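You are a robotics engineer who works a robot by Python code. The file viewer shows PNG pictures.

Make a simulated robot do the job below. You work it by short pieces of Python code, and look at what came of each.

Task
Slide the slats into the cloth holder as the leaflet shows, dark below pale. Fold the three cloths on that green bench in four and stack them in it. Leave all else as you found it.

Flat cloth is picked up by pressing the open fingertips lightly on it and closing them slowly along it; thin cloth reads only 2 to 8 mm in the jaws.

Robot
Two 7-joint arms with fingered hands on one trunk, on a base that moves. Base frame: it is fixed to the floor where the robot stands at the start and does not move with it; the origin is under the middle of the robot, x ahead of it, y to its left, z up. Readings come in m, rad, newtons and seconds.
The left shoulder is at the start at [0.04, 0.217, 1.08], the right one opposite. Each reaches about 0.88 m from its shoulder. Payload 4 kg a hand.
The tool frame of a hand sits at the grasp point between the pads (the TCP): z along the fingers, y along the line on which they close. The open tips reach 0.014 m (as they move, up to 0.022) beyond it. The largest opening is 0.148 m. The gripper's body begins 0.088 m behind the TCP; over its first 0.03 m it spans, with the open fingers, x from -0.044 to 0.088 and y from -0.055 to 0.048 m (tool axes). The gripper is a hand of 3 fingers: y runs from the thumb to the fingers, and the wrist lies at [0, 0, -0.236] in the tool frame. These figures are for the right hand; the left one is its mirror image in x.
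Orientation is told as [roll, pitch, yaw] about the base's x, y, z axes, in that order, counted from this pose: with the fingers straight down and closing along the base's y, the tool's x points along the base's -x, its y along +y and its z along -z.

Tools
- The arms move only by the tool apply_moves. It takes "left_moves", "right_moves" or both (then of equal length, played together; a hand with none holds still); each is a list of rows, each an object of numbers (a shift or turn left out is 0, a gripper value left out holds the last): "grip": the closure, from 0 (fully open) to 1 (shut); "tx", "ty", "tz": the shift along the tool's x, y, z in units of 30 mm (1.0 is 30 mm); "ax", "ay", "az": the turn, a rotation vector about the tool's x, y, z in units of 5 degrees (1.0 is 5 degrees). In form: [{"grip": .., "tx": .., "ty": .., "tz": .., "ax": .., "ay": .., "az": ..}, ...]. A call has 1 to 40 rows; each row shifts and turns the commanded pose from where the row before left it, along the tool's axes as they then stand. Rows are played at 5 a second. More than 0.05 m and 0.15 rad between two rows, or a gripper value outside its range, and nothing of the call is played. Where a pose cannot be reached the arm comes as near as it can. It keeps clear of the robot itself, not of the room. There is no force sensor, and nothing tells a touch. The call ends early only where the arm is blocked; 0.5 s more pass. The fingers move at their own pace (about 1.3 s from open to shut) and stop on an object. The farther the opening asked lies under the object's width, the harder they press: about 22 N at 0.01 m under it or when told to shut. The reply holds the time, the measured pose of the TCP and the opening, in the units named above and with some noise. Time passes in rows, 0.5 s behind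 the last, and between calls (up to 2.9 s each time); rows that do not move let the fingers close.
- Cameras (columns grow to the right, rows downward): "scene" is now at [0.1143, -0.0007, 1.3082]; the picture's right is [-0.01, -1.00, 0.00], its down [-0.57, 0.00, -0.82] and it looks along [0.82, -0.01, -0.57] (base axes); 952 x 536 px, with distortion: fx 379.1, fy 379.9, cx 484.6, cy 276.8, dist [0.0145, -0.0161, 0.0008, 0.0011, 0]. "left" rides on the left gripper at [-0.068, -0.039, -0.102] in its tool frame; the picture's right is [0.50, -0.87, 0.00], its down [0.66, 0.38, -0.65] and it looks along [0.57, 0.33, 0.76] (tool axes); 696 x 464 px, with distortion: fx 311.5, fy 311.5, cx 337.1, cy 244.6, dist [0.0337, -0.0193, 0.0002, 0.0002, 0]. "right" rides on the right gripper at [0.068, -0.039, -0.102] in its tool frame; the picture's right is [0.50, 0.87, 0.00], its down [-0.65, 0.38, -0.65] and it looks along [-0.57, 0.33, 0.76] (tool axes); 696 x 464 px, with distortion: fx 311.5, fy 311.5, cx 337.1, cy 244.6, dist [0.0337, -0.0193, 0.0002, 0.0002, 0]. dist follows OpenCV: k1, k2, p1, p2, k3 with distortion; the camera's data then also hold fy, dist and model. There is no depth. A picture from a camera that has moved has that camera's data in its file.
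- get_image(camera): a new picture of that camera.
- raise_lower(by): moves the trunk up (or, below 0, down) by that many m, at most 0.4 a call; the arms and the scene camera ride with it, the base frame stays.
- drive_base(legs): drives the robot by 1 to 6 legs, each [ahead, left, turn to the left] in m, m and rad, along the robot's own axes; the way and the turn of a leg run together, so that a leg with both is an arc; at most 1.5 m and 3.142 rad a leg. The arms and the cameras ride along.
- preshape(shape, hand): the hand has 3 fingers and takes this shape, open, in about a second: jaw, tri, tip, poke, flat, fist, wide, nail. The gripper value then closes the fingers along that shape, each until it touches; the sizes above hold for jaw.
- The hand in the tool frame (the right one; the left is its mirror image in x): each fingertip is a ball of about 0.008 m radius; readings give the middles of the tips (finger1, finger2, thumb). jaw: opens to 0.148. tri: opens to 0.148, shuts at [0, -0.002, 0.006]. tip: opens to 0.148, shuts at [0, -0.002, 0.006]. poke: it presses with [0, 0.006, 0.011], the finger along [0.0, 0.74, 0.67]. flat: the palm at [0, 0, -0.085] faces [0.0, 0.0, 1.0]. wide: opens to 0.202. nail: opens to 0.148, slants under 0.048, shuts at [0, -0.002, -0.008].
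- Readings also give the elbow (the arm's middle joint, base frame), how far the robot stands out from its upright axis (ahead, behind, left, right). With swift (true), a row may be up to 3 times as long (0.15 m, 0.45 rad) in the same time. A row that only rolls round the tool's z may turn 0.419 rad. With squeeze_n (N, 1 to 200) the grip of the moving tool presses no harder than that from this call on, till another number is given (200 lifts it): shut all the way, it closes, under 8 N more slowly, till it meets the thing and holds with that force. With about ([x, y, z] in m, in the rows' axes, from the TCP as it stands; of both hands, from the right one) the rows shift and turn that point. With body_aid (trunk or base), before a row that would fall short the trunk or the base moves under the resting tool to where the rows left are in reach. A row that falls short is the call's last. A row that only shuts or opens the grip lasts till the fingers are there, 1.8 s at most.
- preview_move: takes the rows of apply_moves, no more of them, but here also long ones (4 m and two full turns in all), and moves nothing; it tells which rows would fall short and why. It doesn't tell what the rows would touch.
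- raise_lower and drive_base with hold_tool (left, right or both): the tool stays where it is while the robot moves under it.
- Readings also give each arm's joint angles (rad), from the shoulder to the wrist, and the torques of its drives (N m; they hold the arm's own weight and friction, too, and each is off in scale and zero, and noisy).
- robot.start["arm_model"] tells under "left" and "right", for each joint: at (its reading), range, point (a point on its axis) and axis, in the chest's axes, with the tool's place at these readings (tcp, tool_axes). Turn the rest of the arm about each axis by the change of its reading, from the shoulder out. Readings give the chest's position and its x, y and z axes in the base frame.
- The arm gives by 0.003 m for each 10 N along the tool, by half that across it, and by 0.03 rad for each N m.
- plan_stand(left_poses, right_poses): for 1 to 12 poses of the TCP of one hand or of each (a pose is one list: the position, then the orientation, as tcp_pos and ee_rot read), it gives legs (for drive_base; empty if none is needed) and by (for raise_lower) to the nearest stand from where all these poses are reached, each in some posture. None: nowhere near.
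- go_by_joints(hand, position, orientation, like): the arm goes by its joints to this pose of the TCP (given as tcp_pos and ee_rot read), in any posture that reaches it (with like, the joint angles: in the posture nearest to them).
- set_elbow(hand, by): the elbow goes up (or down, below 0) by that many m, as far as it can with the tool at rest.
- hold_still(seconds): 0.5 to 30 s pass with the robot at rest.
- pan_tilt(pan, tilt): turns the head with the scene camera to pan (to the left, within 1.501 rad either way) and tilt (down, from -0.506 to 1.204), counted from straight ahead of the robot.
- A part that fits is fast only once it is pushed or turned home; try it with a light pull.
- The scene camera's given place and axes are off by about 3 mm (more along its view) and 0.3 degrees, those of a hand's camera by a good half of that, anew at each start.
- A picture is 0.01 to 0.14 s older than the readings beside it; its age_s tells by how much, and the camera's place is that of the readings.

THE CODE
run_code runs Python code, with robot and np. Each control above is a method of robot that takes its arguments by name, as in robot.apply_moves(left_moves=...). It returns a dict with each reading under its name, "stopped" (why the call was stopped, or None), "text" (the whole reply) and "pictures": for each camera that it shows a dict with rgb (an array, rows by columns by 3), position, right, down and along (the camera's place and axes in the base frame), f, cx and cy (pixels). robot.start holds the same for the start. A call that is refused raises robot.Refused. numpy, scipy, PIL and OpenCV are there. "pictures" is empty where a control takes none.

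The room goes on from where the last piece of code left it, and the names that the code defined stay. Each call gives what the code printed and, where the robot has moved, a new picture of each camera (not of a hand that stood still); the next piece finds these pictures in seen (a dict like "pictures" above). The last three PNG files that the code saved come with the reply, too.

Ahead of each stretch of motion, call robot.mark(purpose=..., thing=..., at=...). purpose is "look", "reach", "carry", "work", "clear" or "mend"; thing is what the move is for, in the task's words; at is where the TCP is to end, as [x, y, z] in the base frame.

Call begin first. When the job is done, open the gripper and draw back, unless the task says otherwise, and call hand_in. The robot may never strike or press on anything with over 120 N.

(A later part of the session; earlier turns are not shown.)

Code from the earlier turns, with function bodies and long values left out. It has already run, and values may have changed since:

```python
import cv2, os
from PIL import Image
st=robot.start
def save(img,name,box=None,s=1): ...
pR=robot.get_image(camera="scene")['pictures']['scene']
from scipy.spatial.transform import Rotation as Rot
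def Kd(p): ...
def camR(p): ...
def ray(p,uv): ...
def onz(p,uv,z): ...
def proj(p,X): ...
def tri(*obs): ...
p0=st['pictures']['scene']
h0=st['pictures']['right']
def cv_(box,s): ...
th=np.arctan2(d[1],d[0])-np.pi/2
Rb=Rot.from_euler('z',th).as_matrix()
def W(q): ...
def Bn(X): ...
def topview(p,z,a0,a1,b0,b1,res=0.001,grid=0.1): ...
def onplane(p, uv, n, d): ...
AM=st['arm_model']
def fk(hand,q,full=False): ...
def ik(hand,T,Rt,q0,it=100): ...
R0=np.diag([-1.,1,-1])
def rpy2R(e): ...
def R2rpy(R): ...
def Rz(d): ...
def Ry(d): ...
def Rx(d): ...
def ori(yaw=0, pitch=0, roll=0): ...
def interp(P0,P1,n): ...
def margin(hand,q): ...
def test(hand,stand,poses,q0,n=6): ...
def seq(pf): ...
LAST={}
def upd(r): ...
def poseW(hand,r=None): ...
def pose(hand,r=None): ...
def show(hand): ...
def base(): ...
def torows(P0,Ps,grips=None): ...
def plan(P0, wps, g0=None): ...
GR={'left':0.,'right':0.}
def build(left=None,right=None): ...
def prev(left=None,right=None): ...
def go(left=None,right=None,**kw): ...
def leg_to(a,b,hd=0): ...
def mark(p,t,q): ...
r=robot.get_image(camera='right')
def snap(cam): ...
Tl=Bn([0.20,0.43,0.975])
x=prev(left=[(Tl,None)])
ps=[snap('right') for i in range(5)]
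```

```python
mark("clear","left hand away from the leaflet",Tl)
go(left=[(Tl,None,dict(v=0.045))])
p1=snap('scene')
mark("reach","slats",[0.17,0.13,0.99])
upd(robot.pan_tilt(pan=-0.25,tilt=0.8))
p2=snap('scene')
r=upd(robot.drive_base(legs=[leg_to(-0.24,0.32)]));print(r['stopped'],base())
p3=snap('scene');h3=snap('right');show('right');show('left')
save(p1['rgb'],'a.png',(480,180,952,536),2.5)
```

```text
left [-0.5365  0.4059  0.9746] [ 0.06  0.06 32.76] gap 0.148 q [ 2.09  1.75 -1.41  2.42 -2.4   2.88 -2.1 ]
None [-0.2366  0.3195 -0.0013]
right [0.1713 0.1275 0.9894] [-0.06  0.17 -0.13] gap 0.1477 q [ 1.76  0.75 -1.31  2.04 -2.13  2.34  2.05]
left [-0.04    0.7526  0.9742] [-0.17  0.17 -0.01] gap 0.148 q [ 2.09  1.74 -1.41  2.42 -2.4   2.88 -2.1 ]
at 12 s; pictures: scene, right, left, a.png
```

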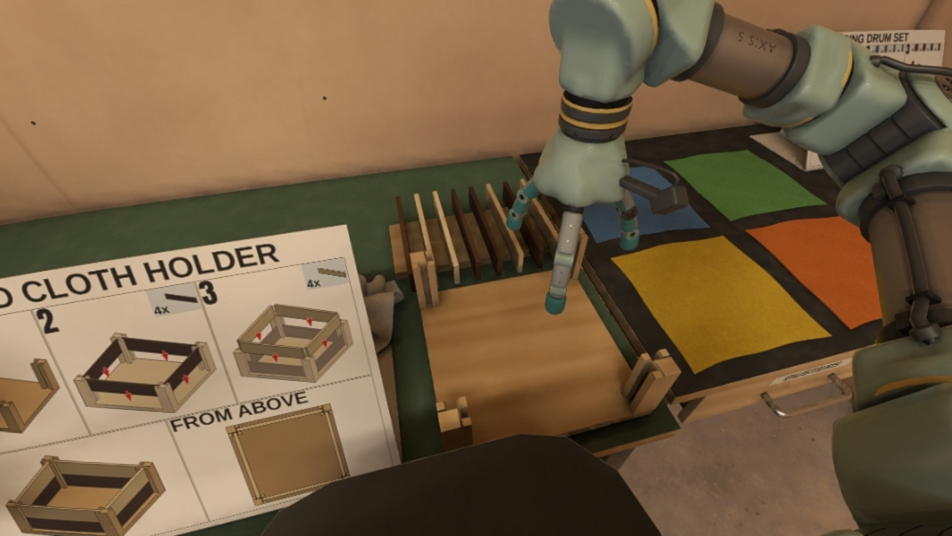

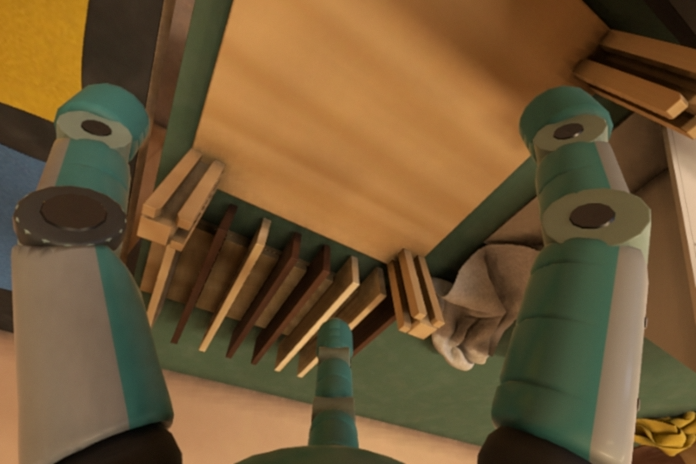

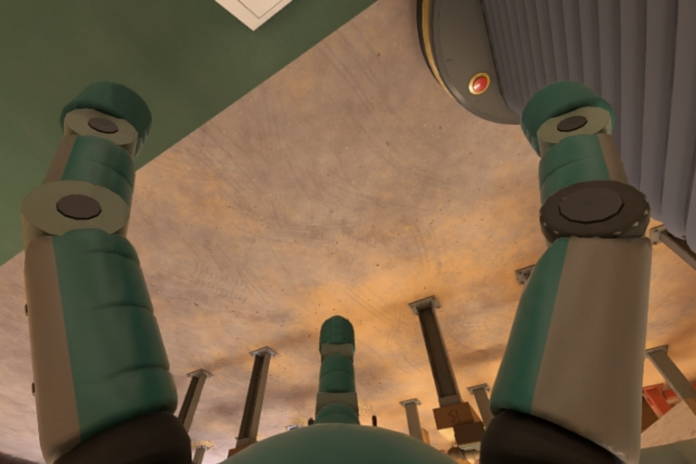

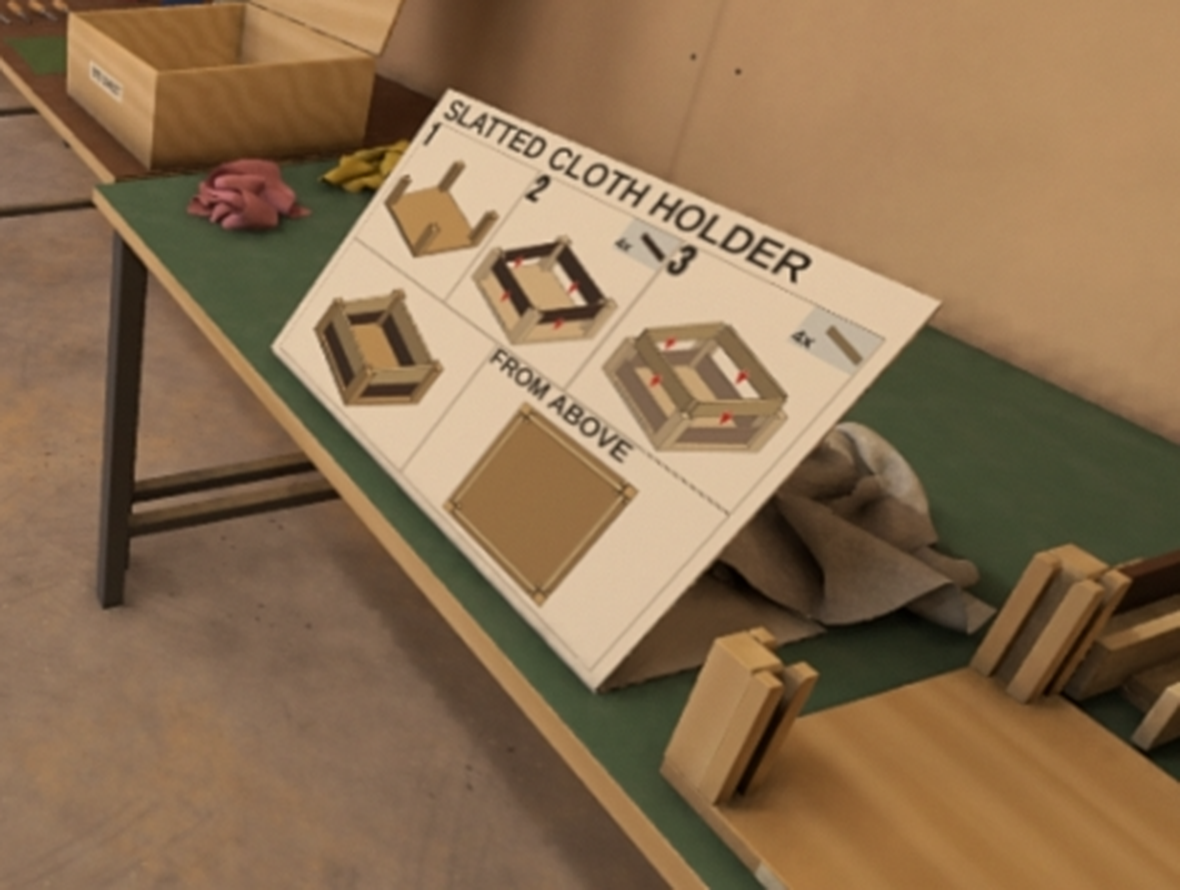

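```python
def zoom(p,box,s,name=None,gamma=1.0,ticks=10):
    im=Image.fromarray(p['rgb'] if isinstance(p,dict) else p).crop(box);im=np.array(im.resize((int(im.width*s),int(im.height*s)),Image.BICUBIC))
    if gamma!=1: im=(255*(im/255.)**gamma).astype(np.uint8)
    if ticks:
        for x in range(-(-box[0]//ticks)*ticks,box[2],ticks):
            X=int((x+0.5-box[0])*s);cv2.line(im,(X,0),(X,8),(0,255,255),1);cv2.putText(im,str(x),(X-12,20),0,0.38,(0,255,255),1)
        for y in range(-(-box[1]//ticks)*ticks,box[3],ticks):
            Y=int((y+0.5-box[1])*s);cv2.line(im,(0,Y),(8,Y),(0,255,255),1);cv2.putText(im,str(y),(10,Y+4),0,0.38,(0,255,255),1)
    if name: Image.fromarray(im).save(name)
    return im
zoom(h3,(125,135,285,365),5,'a.png',0.8)
zoom(h3,(220,220,460,390),5,'b.png',0.8)
zoom(p3,(380,165,600,320),6,'c.png',0.8);
```

```text
at 12 s; pictures: a.png, b.png, c.png
```

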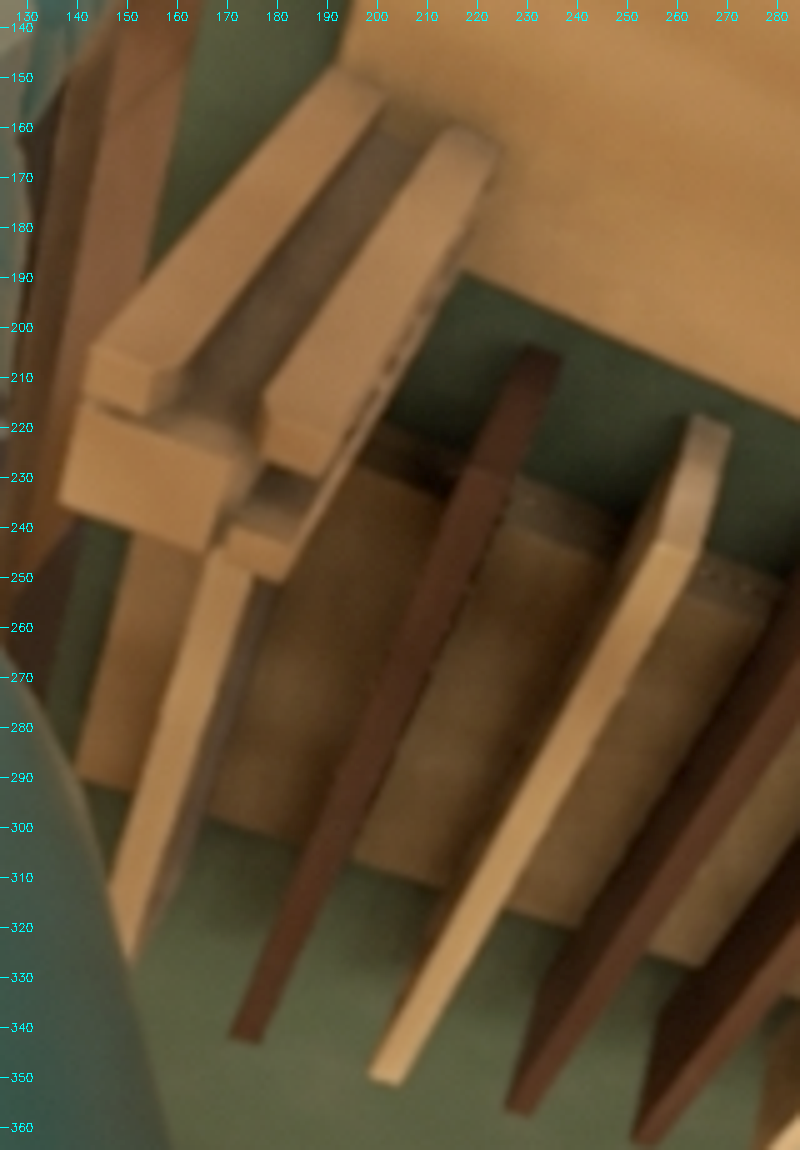

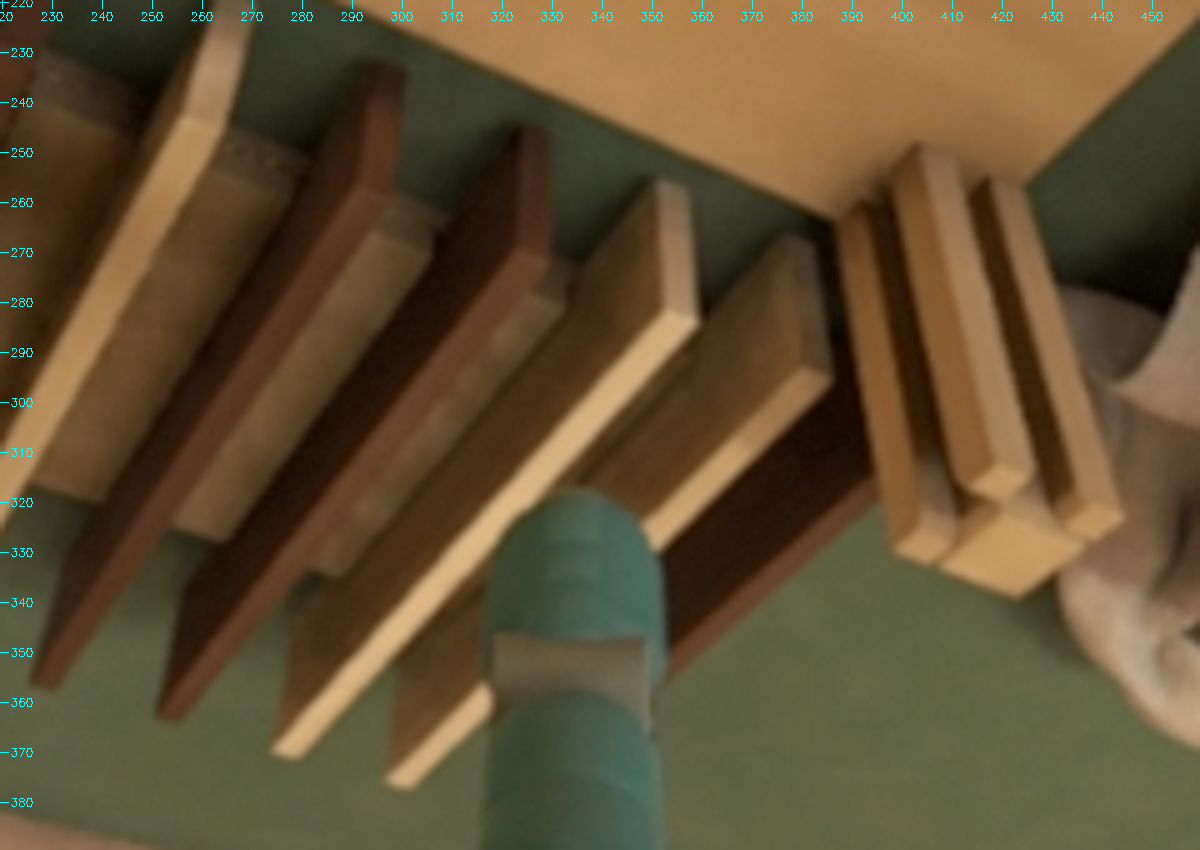

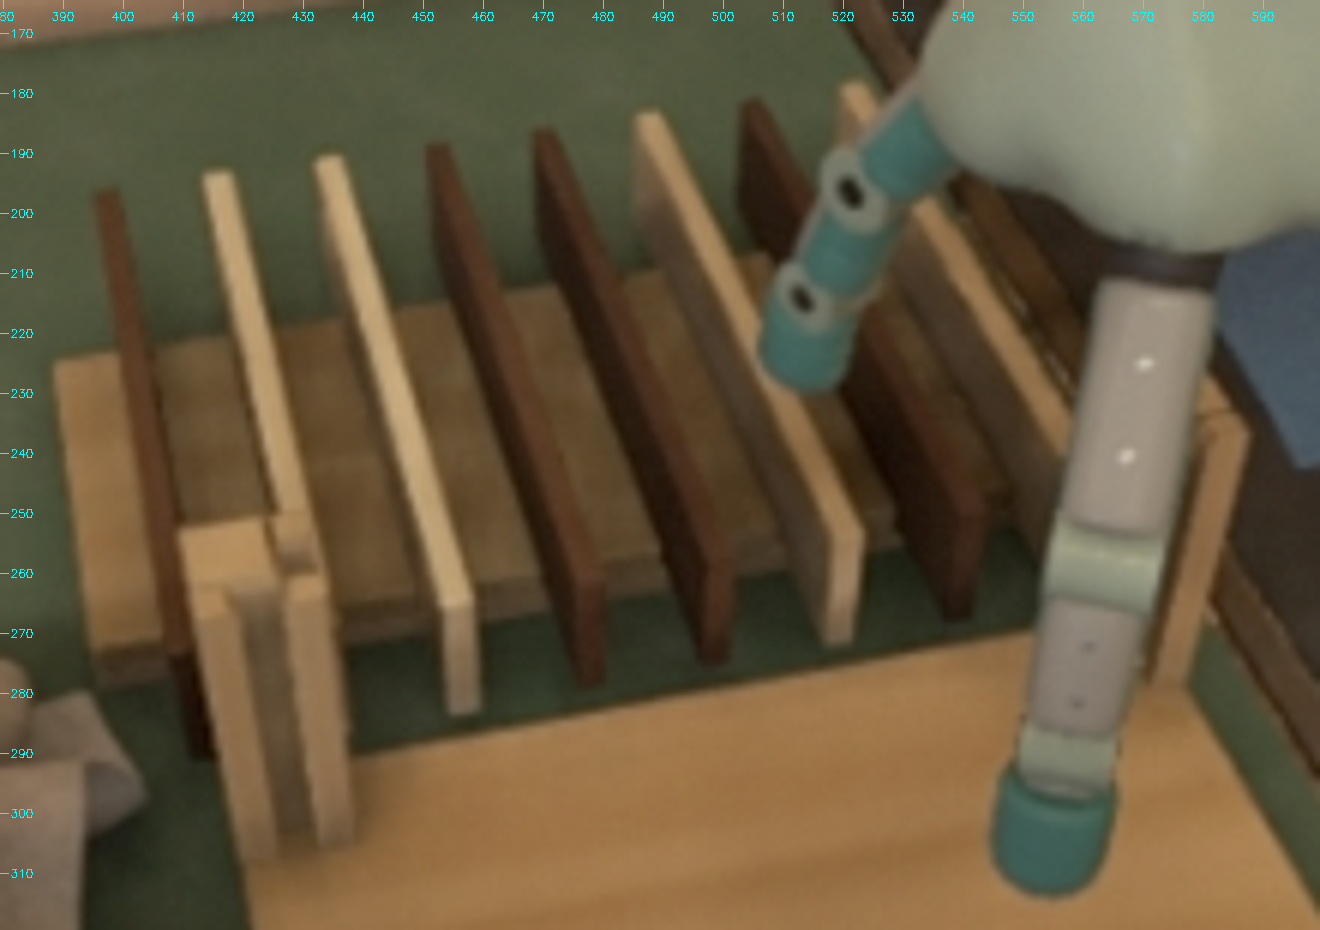

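```python
zoom(h3,(560,15,696,150),7,'a.png',0.8)
a=zoom(p3,(610,335,695,430),8,None,0.8);b=zoom(p3,(420,375,505,470),8,None,0.8)
Image.fromarray(np.hstack([b,a])).save('b.png')
zoom(p3,(0,270,400,536),3,'c.png',1,0);
```

```text
at 12 s; pictures: a.png, b.png, c.png
```

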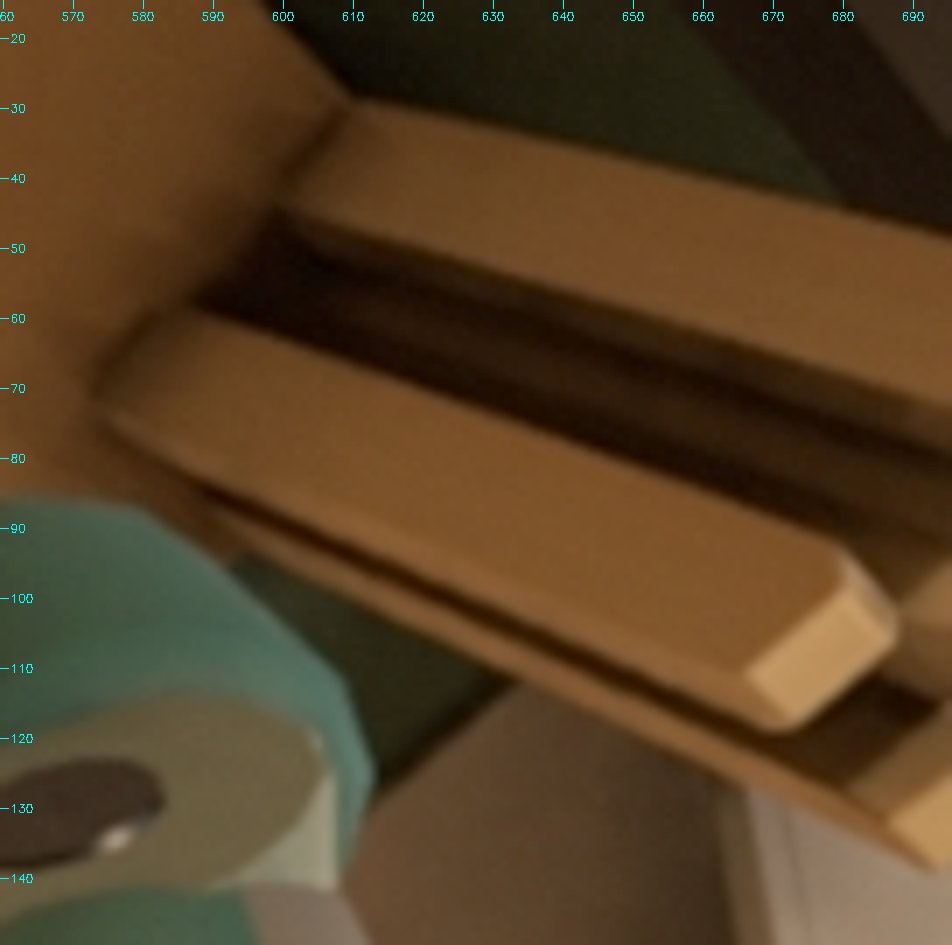

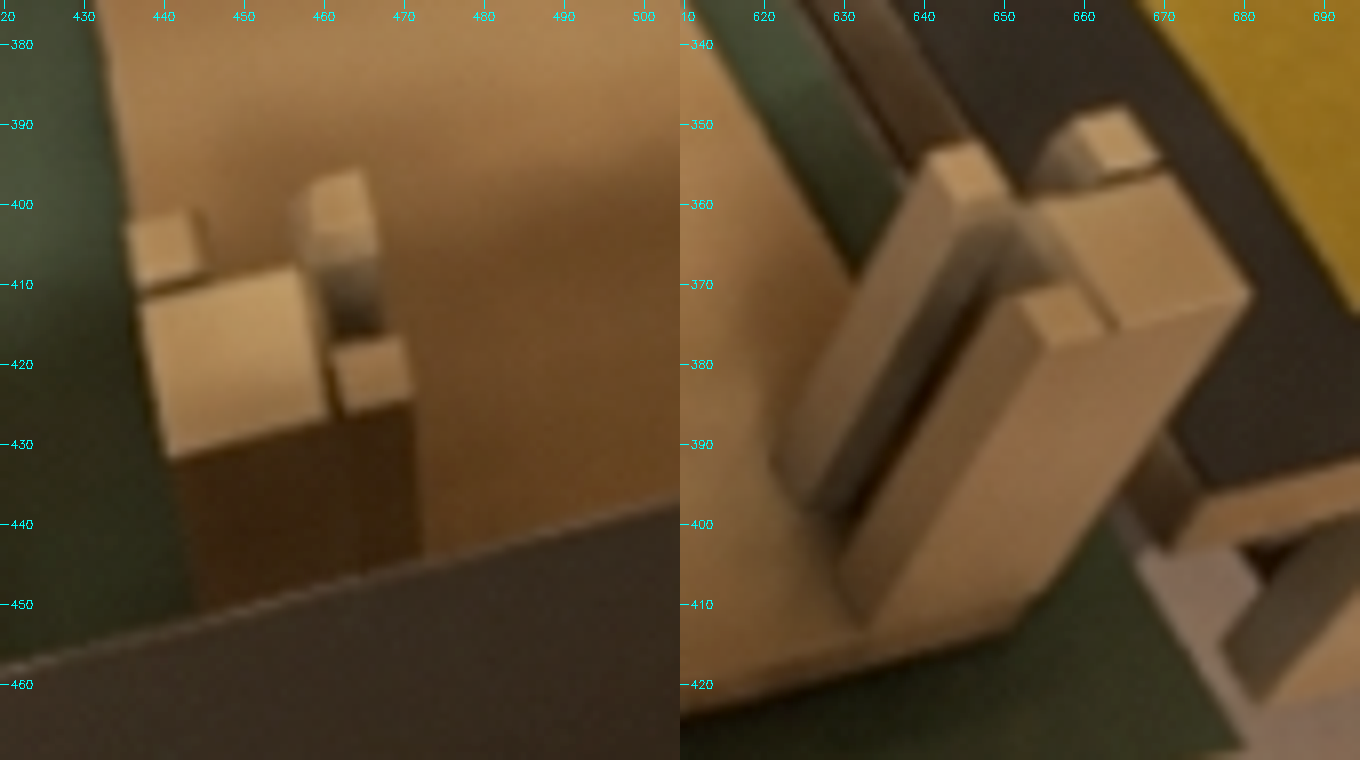

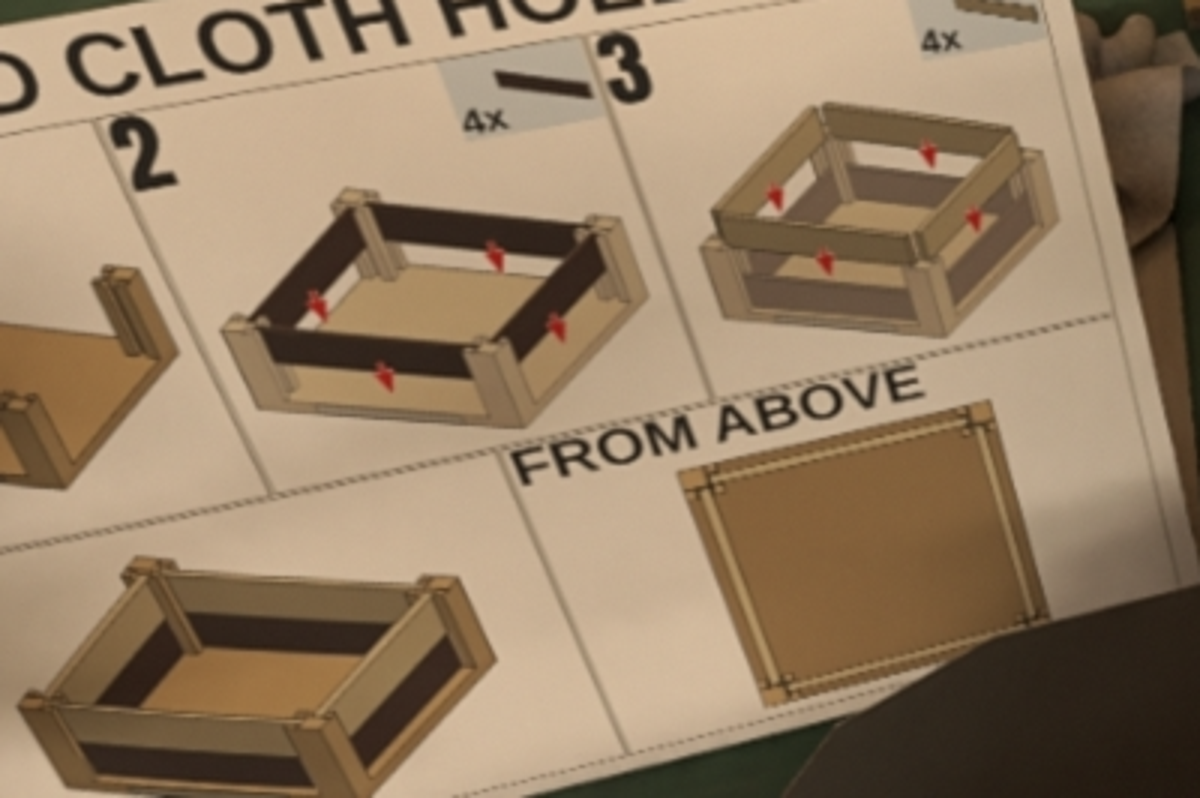

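```python
from scipy.optimize import least_squares
CAL={'scene':np.zeros(6),'right':np.zeros(6),'left':np.zeros(6)}
def cal(p,cam,c=None):
    c=CAL[cam] if c is None else c
    R=camR(p);R2=R@Rot.from_rotvec(c[3:]).as_matrix()
    q=dict(p);q['position']=np.array(p['position'])+R@c[:3];q['right'],q['down'],q['along']=R2.T;return q
PAR=dict(ha=0.17,hb=0.17,hy=0.,S=0.14,z0=0.80,tb=0.01,zt=0.91,c=0.02,l=0.01,w=0.01,L=0.236,H=0.045,t=0.008,sa=0.45,sb=0.05,sp=0.037,sy=0.,zs=0.80)
SG={'FR':(-1,-1),'FL':(-1,1),'BR':(1,-1),'BL':(1,1)}
def hp(P,post,ua,ub,z):
    sa,sb=SG[post];x=sa*(P['S']-ua);y=sb*(P['S']-ub);c,s=np.cos(P['hy']),np.sin(P['hy'])
    return np.array([P['ha']+c*x-s*y,P['hb']+s*x+c*y,z])
def sp_(P,i,e,top,side=0):
    x=e*P['L']/2+P.get('da%d'%i,0);y=(i-3.5)*P['sp']+side*P['t']/2+P.get('db%d'%i,0);c,s=np.cos(P['sy']),np.sin(P['sy'])
    return np.array([P['sa']+c*x-s*y,P['sb']+s*x+c*y,P['zs']+top*P['H']])
PAR['sb']=0.18
def mp(P,k):
    if k[0]=='s': return sp_(P,*k[1:])
    post,what,lev=k;z={'t':P['zt'],'b':P['z0']+P['tb'],'0':P['z0']}[lev];e=P['c']+P['l']
    ua,ub={'o':(0,0),'a':(e,0),'b':(0,e),'i':(e,e)}[what]
    return hp(P,post,ua,ub,z)
IM={'p0':(p0,'scene'),'h0':(h0,'right'),'p3':(p3,'scene'),'h3':(h3,'right'),'p2':(p2,'scene'),'p1':(p1,'scene'),'pR':(pR,'scene')}
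OB=[]
def add(im,box,s,lst):
    f=cv_(box,s)
    for k,xy in lst: OB.append((im,k,np.array(f(*xy))))
add('h3',(125,135),5,[(('BR','o','t'),(58,500)),(('BR','a','t'),(90,348)),(('BR','a','b'),(335,65)),(('BR','b','t'),(283,582)),(('BR','i','t'),(343,438)),(('BR','i','b'),(500,150)),
 (('s',1,1,1),(245,1040)),(('s',1,-1,0),(545,350)),(('s',2,1,1),(385,1080)),(('s',2,-1,1),(679,546)),(('s',2,-1,0),(712,422)),(('s',3,1,1),(519,1113)),(('s',4,1,1),(645,1142))])
add('h3',(220,220),5,[(('s',3,-1,1),(372,194)),(('s',3,-1,0),(386,63)),(('s',4,-1,1),(533,254)),(('s',4,-1,0),(533,126)),(('s',5,-1,1),(681,314)),(('s',5,-1,0),(671,181)),(('s',5,1,1),(285,755)),(('s',6,-1,1),(817,371)),(('s',6,-1,0),(797,237)),(('s',6,1,1),(399,785)),
 (('BL','o','t'),(1017,597)),(('BL','a','t'),(1125,515)),(('BL','a','b'),(1025,187)),(('BL','b','t'),(893,549)),(('BL','b','b'),(836,222)),(('BL','i','t'),(992,463)),(('BL','i','b'),(921,143))])
add('p3',(380,165),6,[(('s',7-i,1,1),xy) for i,xy in enumerate([(106,191),(218,174),(329,157),(438,145),(545,130),(648,113),(752,100),(853,83)])]+
 [(('s',5-i,-1,1),xy) for i,xy in enumerate([(457,603),(592,577),(722,555),(848,534),(972,512)])]+[(('s',5-i,-1,0),xy) for i,xy in enumerate([(463,714),(590,687),(715,664),(838,644),(958,619)])]+
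 [(('BL','o','t'),(180,530)),(('BR','a','t'),(1250,432)),(('BR','a','b'),(1188,683))])
add('p3',(420,375),8,[(('FL','o','t'),(168,459)),(('FL','a','t'),(126,222)),(('FL','b','t'),(415,400)),(('FL','i','t'),(362,170))])
add('p3',(610,335),8,[(('FR','o','t'),(572,293)),(('FR','a','t'),(442,105)),(('FR','b','t'),(366,350)),(('FR','i','t'),(246,150)),(('FR','b','b'),(182,627)),(('FR','o','0'),(332,632))])
add('h3',(560,15),7,[(('FL','i','t'),(745,680)),(('FL','i','b'),(90,398)),(('FL','b','b'),(358,97))])
add('h0',(100,90),3,[(('FR','o','t'),(594,400)),(('FR','a','t'),(487,441)),(('FR','b','t'),(657,484)),(('FR','i','t'),(556,527)),(('FR','o','0'),(622,210)),(('BL','o','t'),(410,997))])
add('p0',(560,330),7,[(('FR','o','t'),(430,277)),(('FR','o','0'),(338,608)),(('FR','a','t'),(478,178)),(('FR','b','t'),(282,222))])
add('p0',(430,190),4,[(('FL','o','t'),(116,452)),(('FL','o','0'),(128,636)),(('BL','o','t'),(403,184))])
free=['ha','hb','hy','S','z0','tb','zt','c','L','H','sa','sb','sp','sy','zs']
def unpack(x):
    P=dict(PAR);P.update(zip(free,x[:len(free)]));n=len(free)
    return P,{'scene':x[n:n+6],'right':x[n+6:n+12]}
def res(x):
    P,C=unpack(x);cams={k:cal(p,c,C[c]) for k,(p,c) in IM.items()}
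    r=[proj(cams[im],W(mp(P,k)))-uv for im,k,uv in OB]
    return np.r_[np.ravel(r)/0.5,C['scene']/np.r_[[0.003]*3,[0.005]*3],C['right']/np.r_[[0.0017]*3,[0.003]*3]]
x0=np.r_[[PAR[k] for k in free],np.zeros(12)]
s=least_squares(res,x0,x_scale=0.001,loss='soft_l1');P,C=unpack(s.x)
sd=np.sqrt(np.diag(np.linalg.inv(s.jac.T@s.jac)))
for i,k in enumerate(free): print(k,round(P[k],4),round(sd[i],4))
print(C)
rr=res(s.x)[:-12].reshape(-1,2)*0.5
print(rr.std())
for (im,k,uv),e in zip(OB,rr):
    if abs(e).max()>0.8: print(im,k,e.round(1))
```

```text
ha 0.1677 0.0008
hb 0.169 0.001
hy 0.0045 0.002
S 0.1367 0.0004
z0 0.8038 0.0025
tb 0.0133 0.0014
zt 0.9095 0.002
c 0.0216 0.0002
L 0.2242 0.0013
H 0.0435 0.0005
sa 0.4303 0.0015
sb 0.1799 0.0012
sp 0.0376 0.0002
sy 0.0053 0.0026
zs 0.8105 0.0025
{'scene': array([-0.0004, -0.0043,  0.0046, -0.0002, -0.0021, -0.0003]), 'right': array([-0.0012, -0.0011,  0.0002, -0.0008,  0.0025, -0.0029])}
0.5476835601080722
h3 ('BR', 'i', 't') [-2.5  0.2]
h3 ('BR', 'i', 'b') [ 1.  -0.7]
h3 ('s', 3, -1, 0) [1.2 0. ]
h3 ('BL', 'i', 't') [1.  0.3]
p3 ('FR', 'b', 'b') [0.  1.1]
p3 ('FR', 'o', '0') [ 0.1 -0.8]
h3 ('FL', 'i', 't') [-1.2 -1.1]
h3 ('FL', 'b', 'b') [0.9 0.5]
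h0 ('FR', 'a', 't') [-0.3  1.6]
h0 ('FR', 'o', '0') [ 0.8 -1.6]
h0 ('BL', 'o', 't') [1.9 0. ]
p0 ('FR', 'o', 't') [1.1 0.1]
p0 ('FR', 'b', 't') [-0.5 -1.4]
p0 ('FL', 'o', '0') [-0.8 -1.3]
p0 ('BL', 'o', 't') [0.8 0.1]
at 12 s; pictures: none, as the robot has not moved
```

```python
PAR.update(P);CAL.update(C)
def mark_pts(p,cam,pts,box,s,name=None,gamma=0.8,lines=None,ticks=10):
    im=zoom(p,box,s,None,gamma,ticks);q=cal(p,cam)
    def px(X): 
        u=proj(q,W(X));return tuple(int(round(v*16)) for v in ((u+0.5-np.array(box[:2]))*s-0.5))
    for X in pts: cv2.circle(im,px(X),40,(255,0,0),1,cv2.LINE_AA,4)
    for X,Y in (lines or []): cv2.line(im,px(X),px(Y),(0,255,255),1,cv2.LINE_AA,4)
    if name: Image.fromarray(im).save(name)
    return im
T,R=pose('right')
c=Bn(h3['position'])
tips=[T+R@np.array(t) for t in LAST['right_fingertips']]
a=mark_pts(p3,'scene',[c]+tips,(495,110,705,325),4,'a.png',0.7,[(c,c+0.02*e) for e in np.eye(3)])
T0,R0_=pose('right',st);c0=Bn(h0['position'])
mark_pts(pR,'scene',[c0]+[T0+R0_@np.array(t) for t in LAST['right_fingertips']],(200,250,410,480),4,'b.png',0.7,[(c0,c0+0.02*e) for e in np.eye(3)])
q3=cal(p3,'scene');g3=cal(h3,'right')
f=cv_((380,165),6);g=cv_((125,135),5)
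print(Bn(onz(q3,f(55,362),0.82)),Bn(onz(q3,f(90,655),0.82)),Bn(onz(q3,f(98,686),0.804)))
print(Bn(onz(g3,g(78,778),0.82)),Bn(onz(g3,g(510,515),0.82)),Bn(onz(g3,g(520,470),0.804)))
print(onplane(q3,f(90,655),[1,0,0],Bn(onz(q3,f(98,686),0.804))[0]))
```

```text
[0.4978 0.3384 0.82  ] [0.3578 0.3386 0.82  ] [0.3607 0.3387 0.804 ]
[0.5005 0.0233 0.82  ] [0.3582 0.0924 0.82  ] [0.3589 0.0906 0.804 ]
[0.3607 0.3388 0.8171]
at 12 s; pictures: a.png, b.png
```

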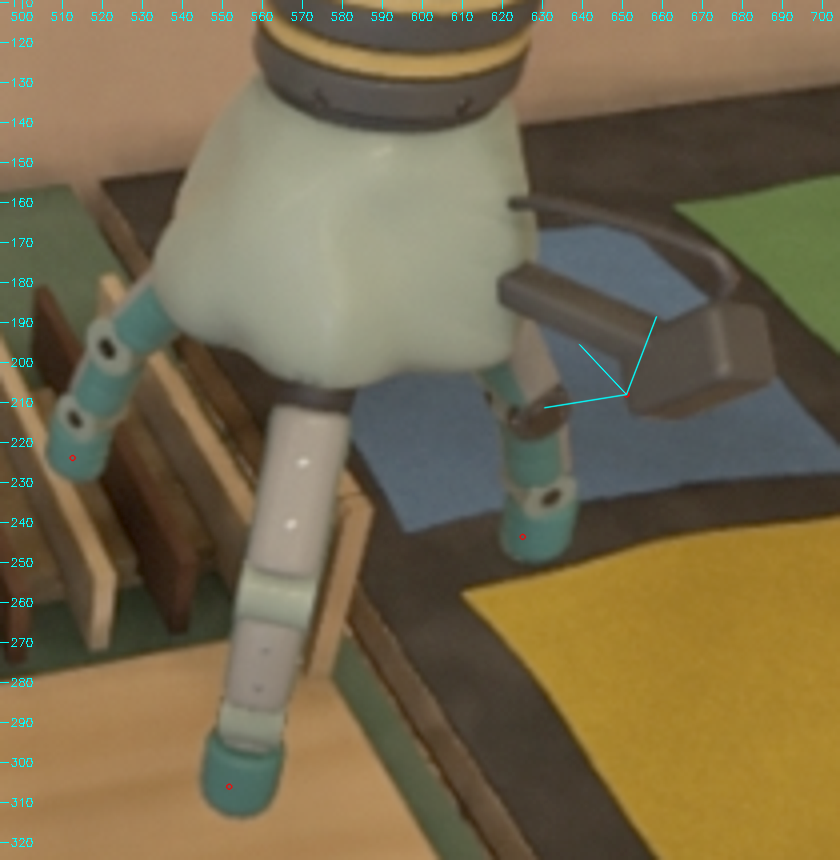

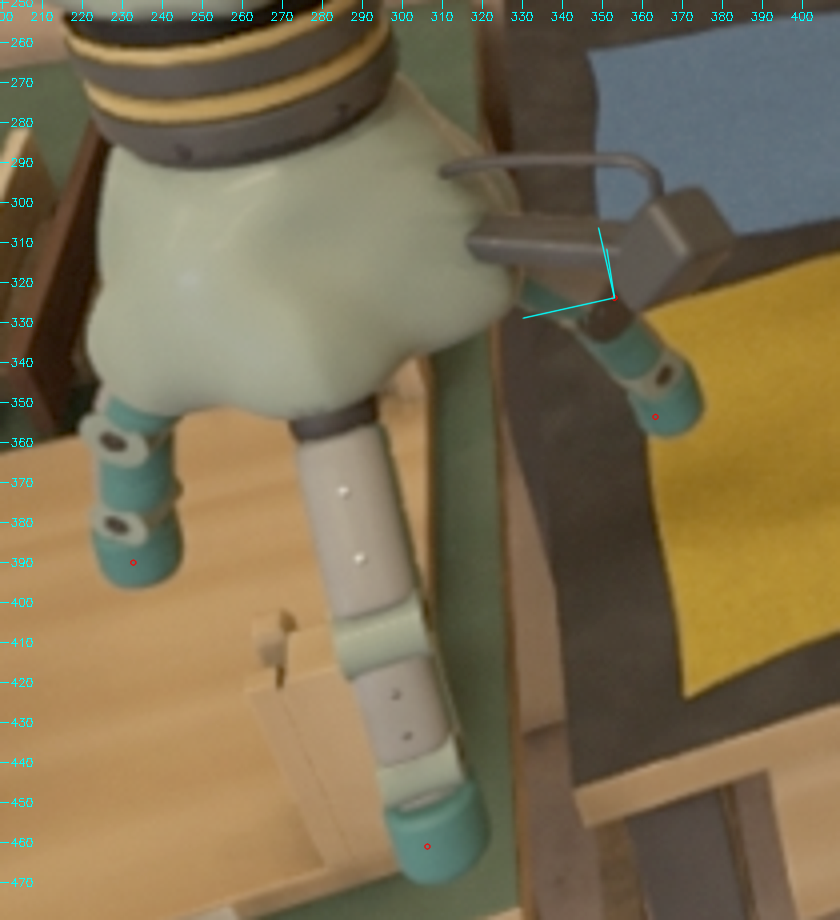

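```python
sc=sp_(PAR,1,0,1);print(sc)
Rg=ori(0.3,12)
tg=sc+[0,0.005,0.05]
mark("reach","dark slat",sc+[0,0.005,-0.008])
w=[([0.33,0.105,0.965],ori(0.2,8),dict(g=0.6)),(tg,Rg,dict(g=0.78,v=0.03))]
prev(right=w)
go(right=w)
p4=snap('scene');h4=snap('right');print(LAST['right_fingertips'])
zoom(p4,(420,90,640,320),4,'a.png',0.8);
```

```text
[0.4308 0.0859 0.854 ]
9 rows: every row is in reach
right fingertips at the last pose, as now bent (base frame): [[0.804, -0.284, 0.885], [0.921, -0.359, 0.915], [0.797, -0.426, 0.9]]
right [0.4309 0.0869 0.905 ] [ -0.06 -12.03   0.16] gap 0.0318 q [ 1.61  0.5  -1.44  1.12 -2.32  1.87  1.58]
[[0.0217, 0.0119, 0.0052], [-0.0195, 0.0121, 0.0058], [0.0002, -0.0247, 0.006]]
at 15 s; pictures: scene, right, a.png
```

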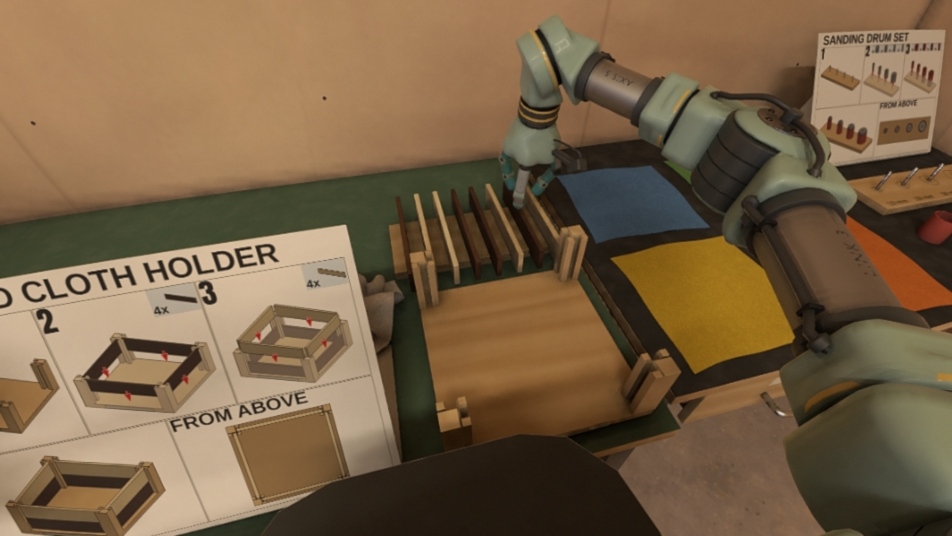

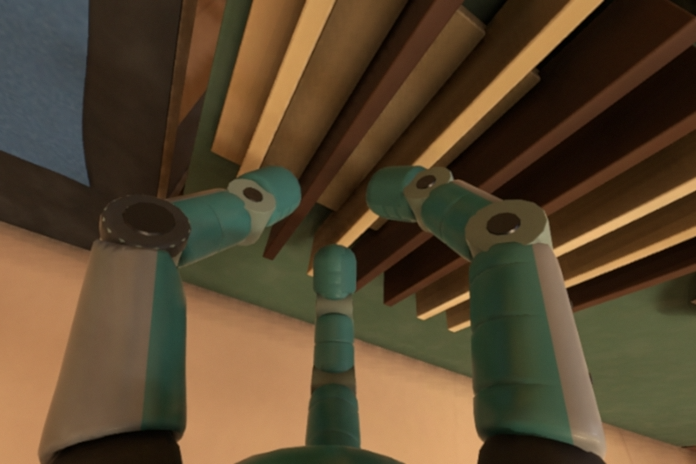

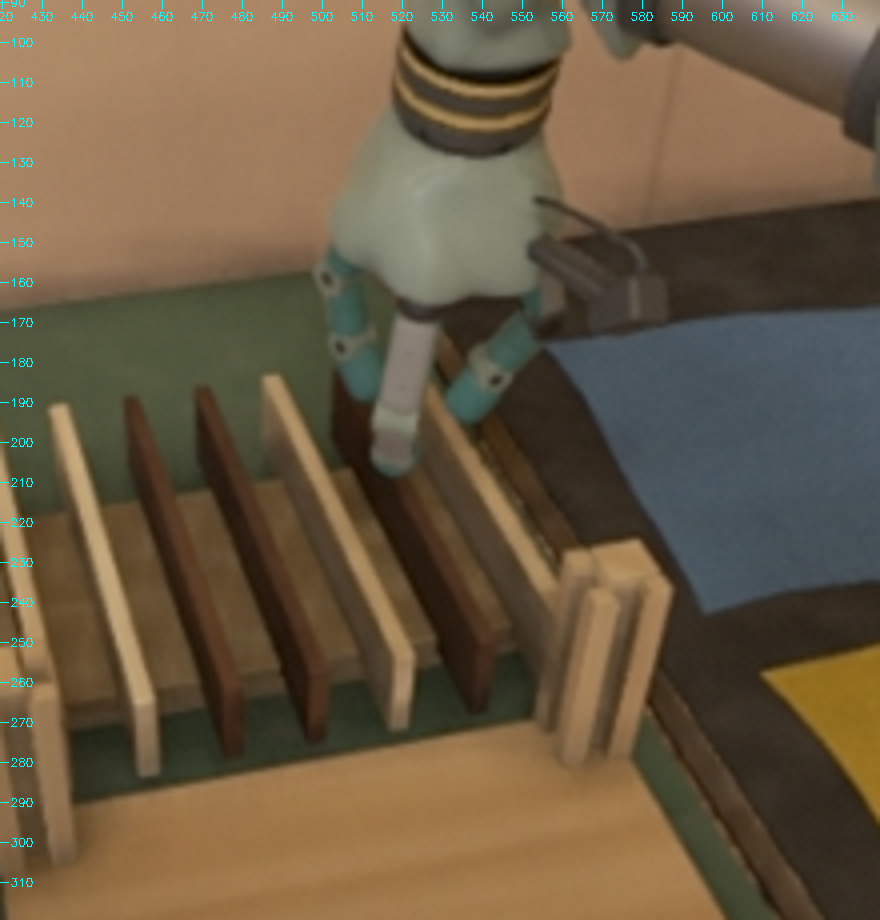

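```python
print(base(),LAST['chest position'],LAST['chest axes']);print(p3['read']['chest position'],p3['read']['chest axes'],p3['read']['robot x, y, heading'],LAST['robot x, y, heading'])
print(p3['position'],p4['position'],p3['along'],p4['along'])
# camera mount in tool frame
for h,r_ in((h0,st),(h3,h3['read']),(h4,h4['read'])):
    T,R=poseW('right',r_);print(R.T@(h['position']-T),(R.T@camR(h)).T.ravel())
def toolcam(h,hand='right'):
    T,R=poseW(hand,h['read']);q=dict(h);q['position']=R.T@(h['position']-T)
    for k in('right','down','along'):q[k]=R.T@h[k]
    return q
def hit(q,uv,n,d):
    v=ray(q,uv);n=np.array(n,float);return q['position']+v*(d-q['position']@n)/(v@n)
q=toolcam(h4)
print('closed',hit(q,(252,194),[1,0,0],0.008),hit(q,(148,215),[1,0,0],0.0095))
q=toolcam(h3)
print('open',hit(q,(96,128),[1,0,0],0.008),hit(q,(73,211),[1,0,0],0.0095))
im=zoom(h4,(200,140,470,350),5,None,0.8)
for t in h4['read']['right_fingertips']:
    q=toolcam(h4);u=proj(q,t);dist=(np.array(t)-q['position'])@q['along'];U=(u+0.5-[200,140])*5
    cv2.circle(im,tuple(U.astype(int)),int(0.008/dist*311.5*5),(255,0,0),1)
Image.fromarray(im).save('a.png')
```

```text
[-0.2366  0.3196 -0.0013] [0.406, 0.1977, 1.0798] [[0.8411, -0.5408, -0.0035], [0.5408, 0.8412, -0.0011], [0.0035, -0.001, 1.0]]
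[0.4062, 0.198, 1.0798] [[0.8411, -0.5408, -0.0035], [0.5408, 0.8411, -0.0014], [0.0036, -0.0007, 1.0]] [0.4034, 0.198, -0.572] [0.4034, 0.1981, -0.572]
[0.4789 0.1277 1.2917] [0.4787 0.1273 1.2917] [ 0.473  -0.5087 -0.7193] [ 0.4731 -0.5085 -0.7194]
[ 0.0669 -0.0374 -0.1015] [ 0.5025  0.8646  0.0022 -0.6534  0.3815 -0.6539 -0.5662  0.3271  0.7566]
[ 0.0677 -0.0385 -0.102 ] [ 0.5019  0.8649  0.0013 -0.6544  0.3808 -0.6532 -0.5655  0.327   0.7572]
[ 0.0673 -0.0368 -0.1011] [ 0.5007  0.8656 -0.0025 -0.6546  0.3768 -0.6554 -0.5664  0.3297  0.7553]
closed [ 0.008  -0.0335 -0.0155] [ 0.0095 -0.053  -0.0424]
open [ 0.008  -0.0785 -0.0178] [ 0.0095 -0.0662 -0.0495]
at 15 s; pictures: a.png
```

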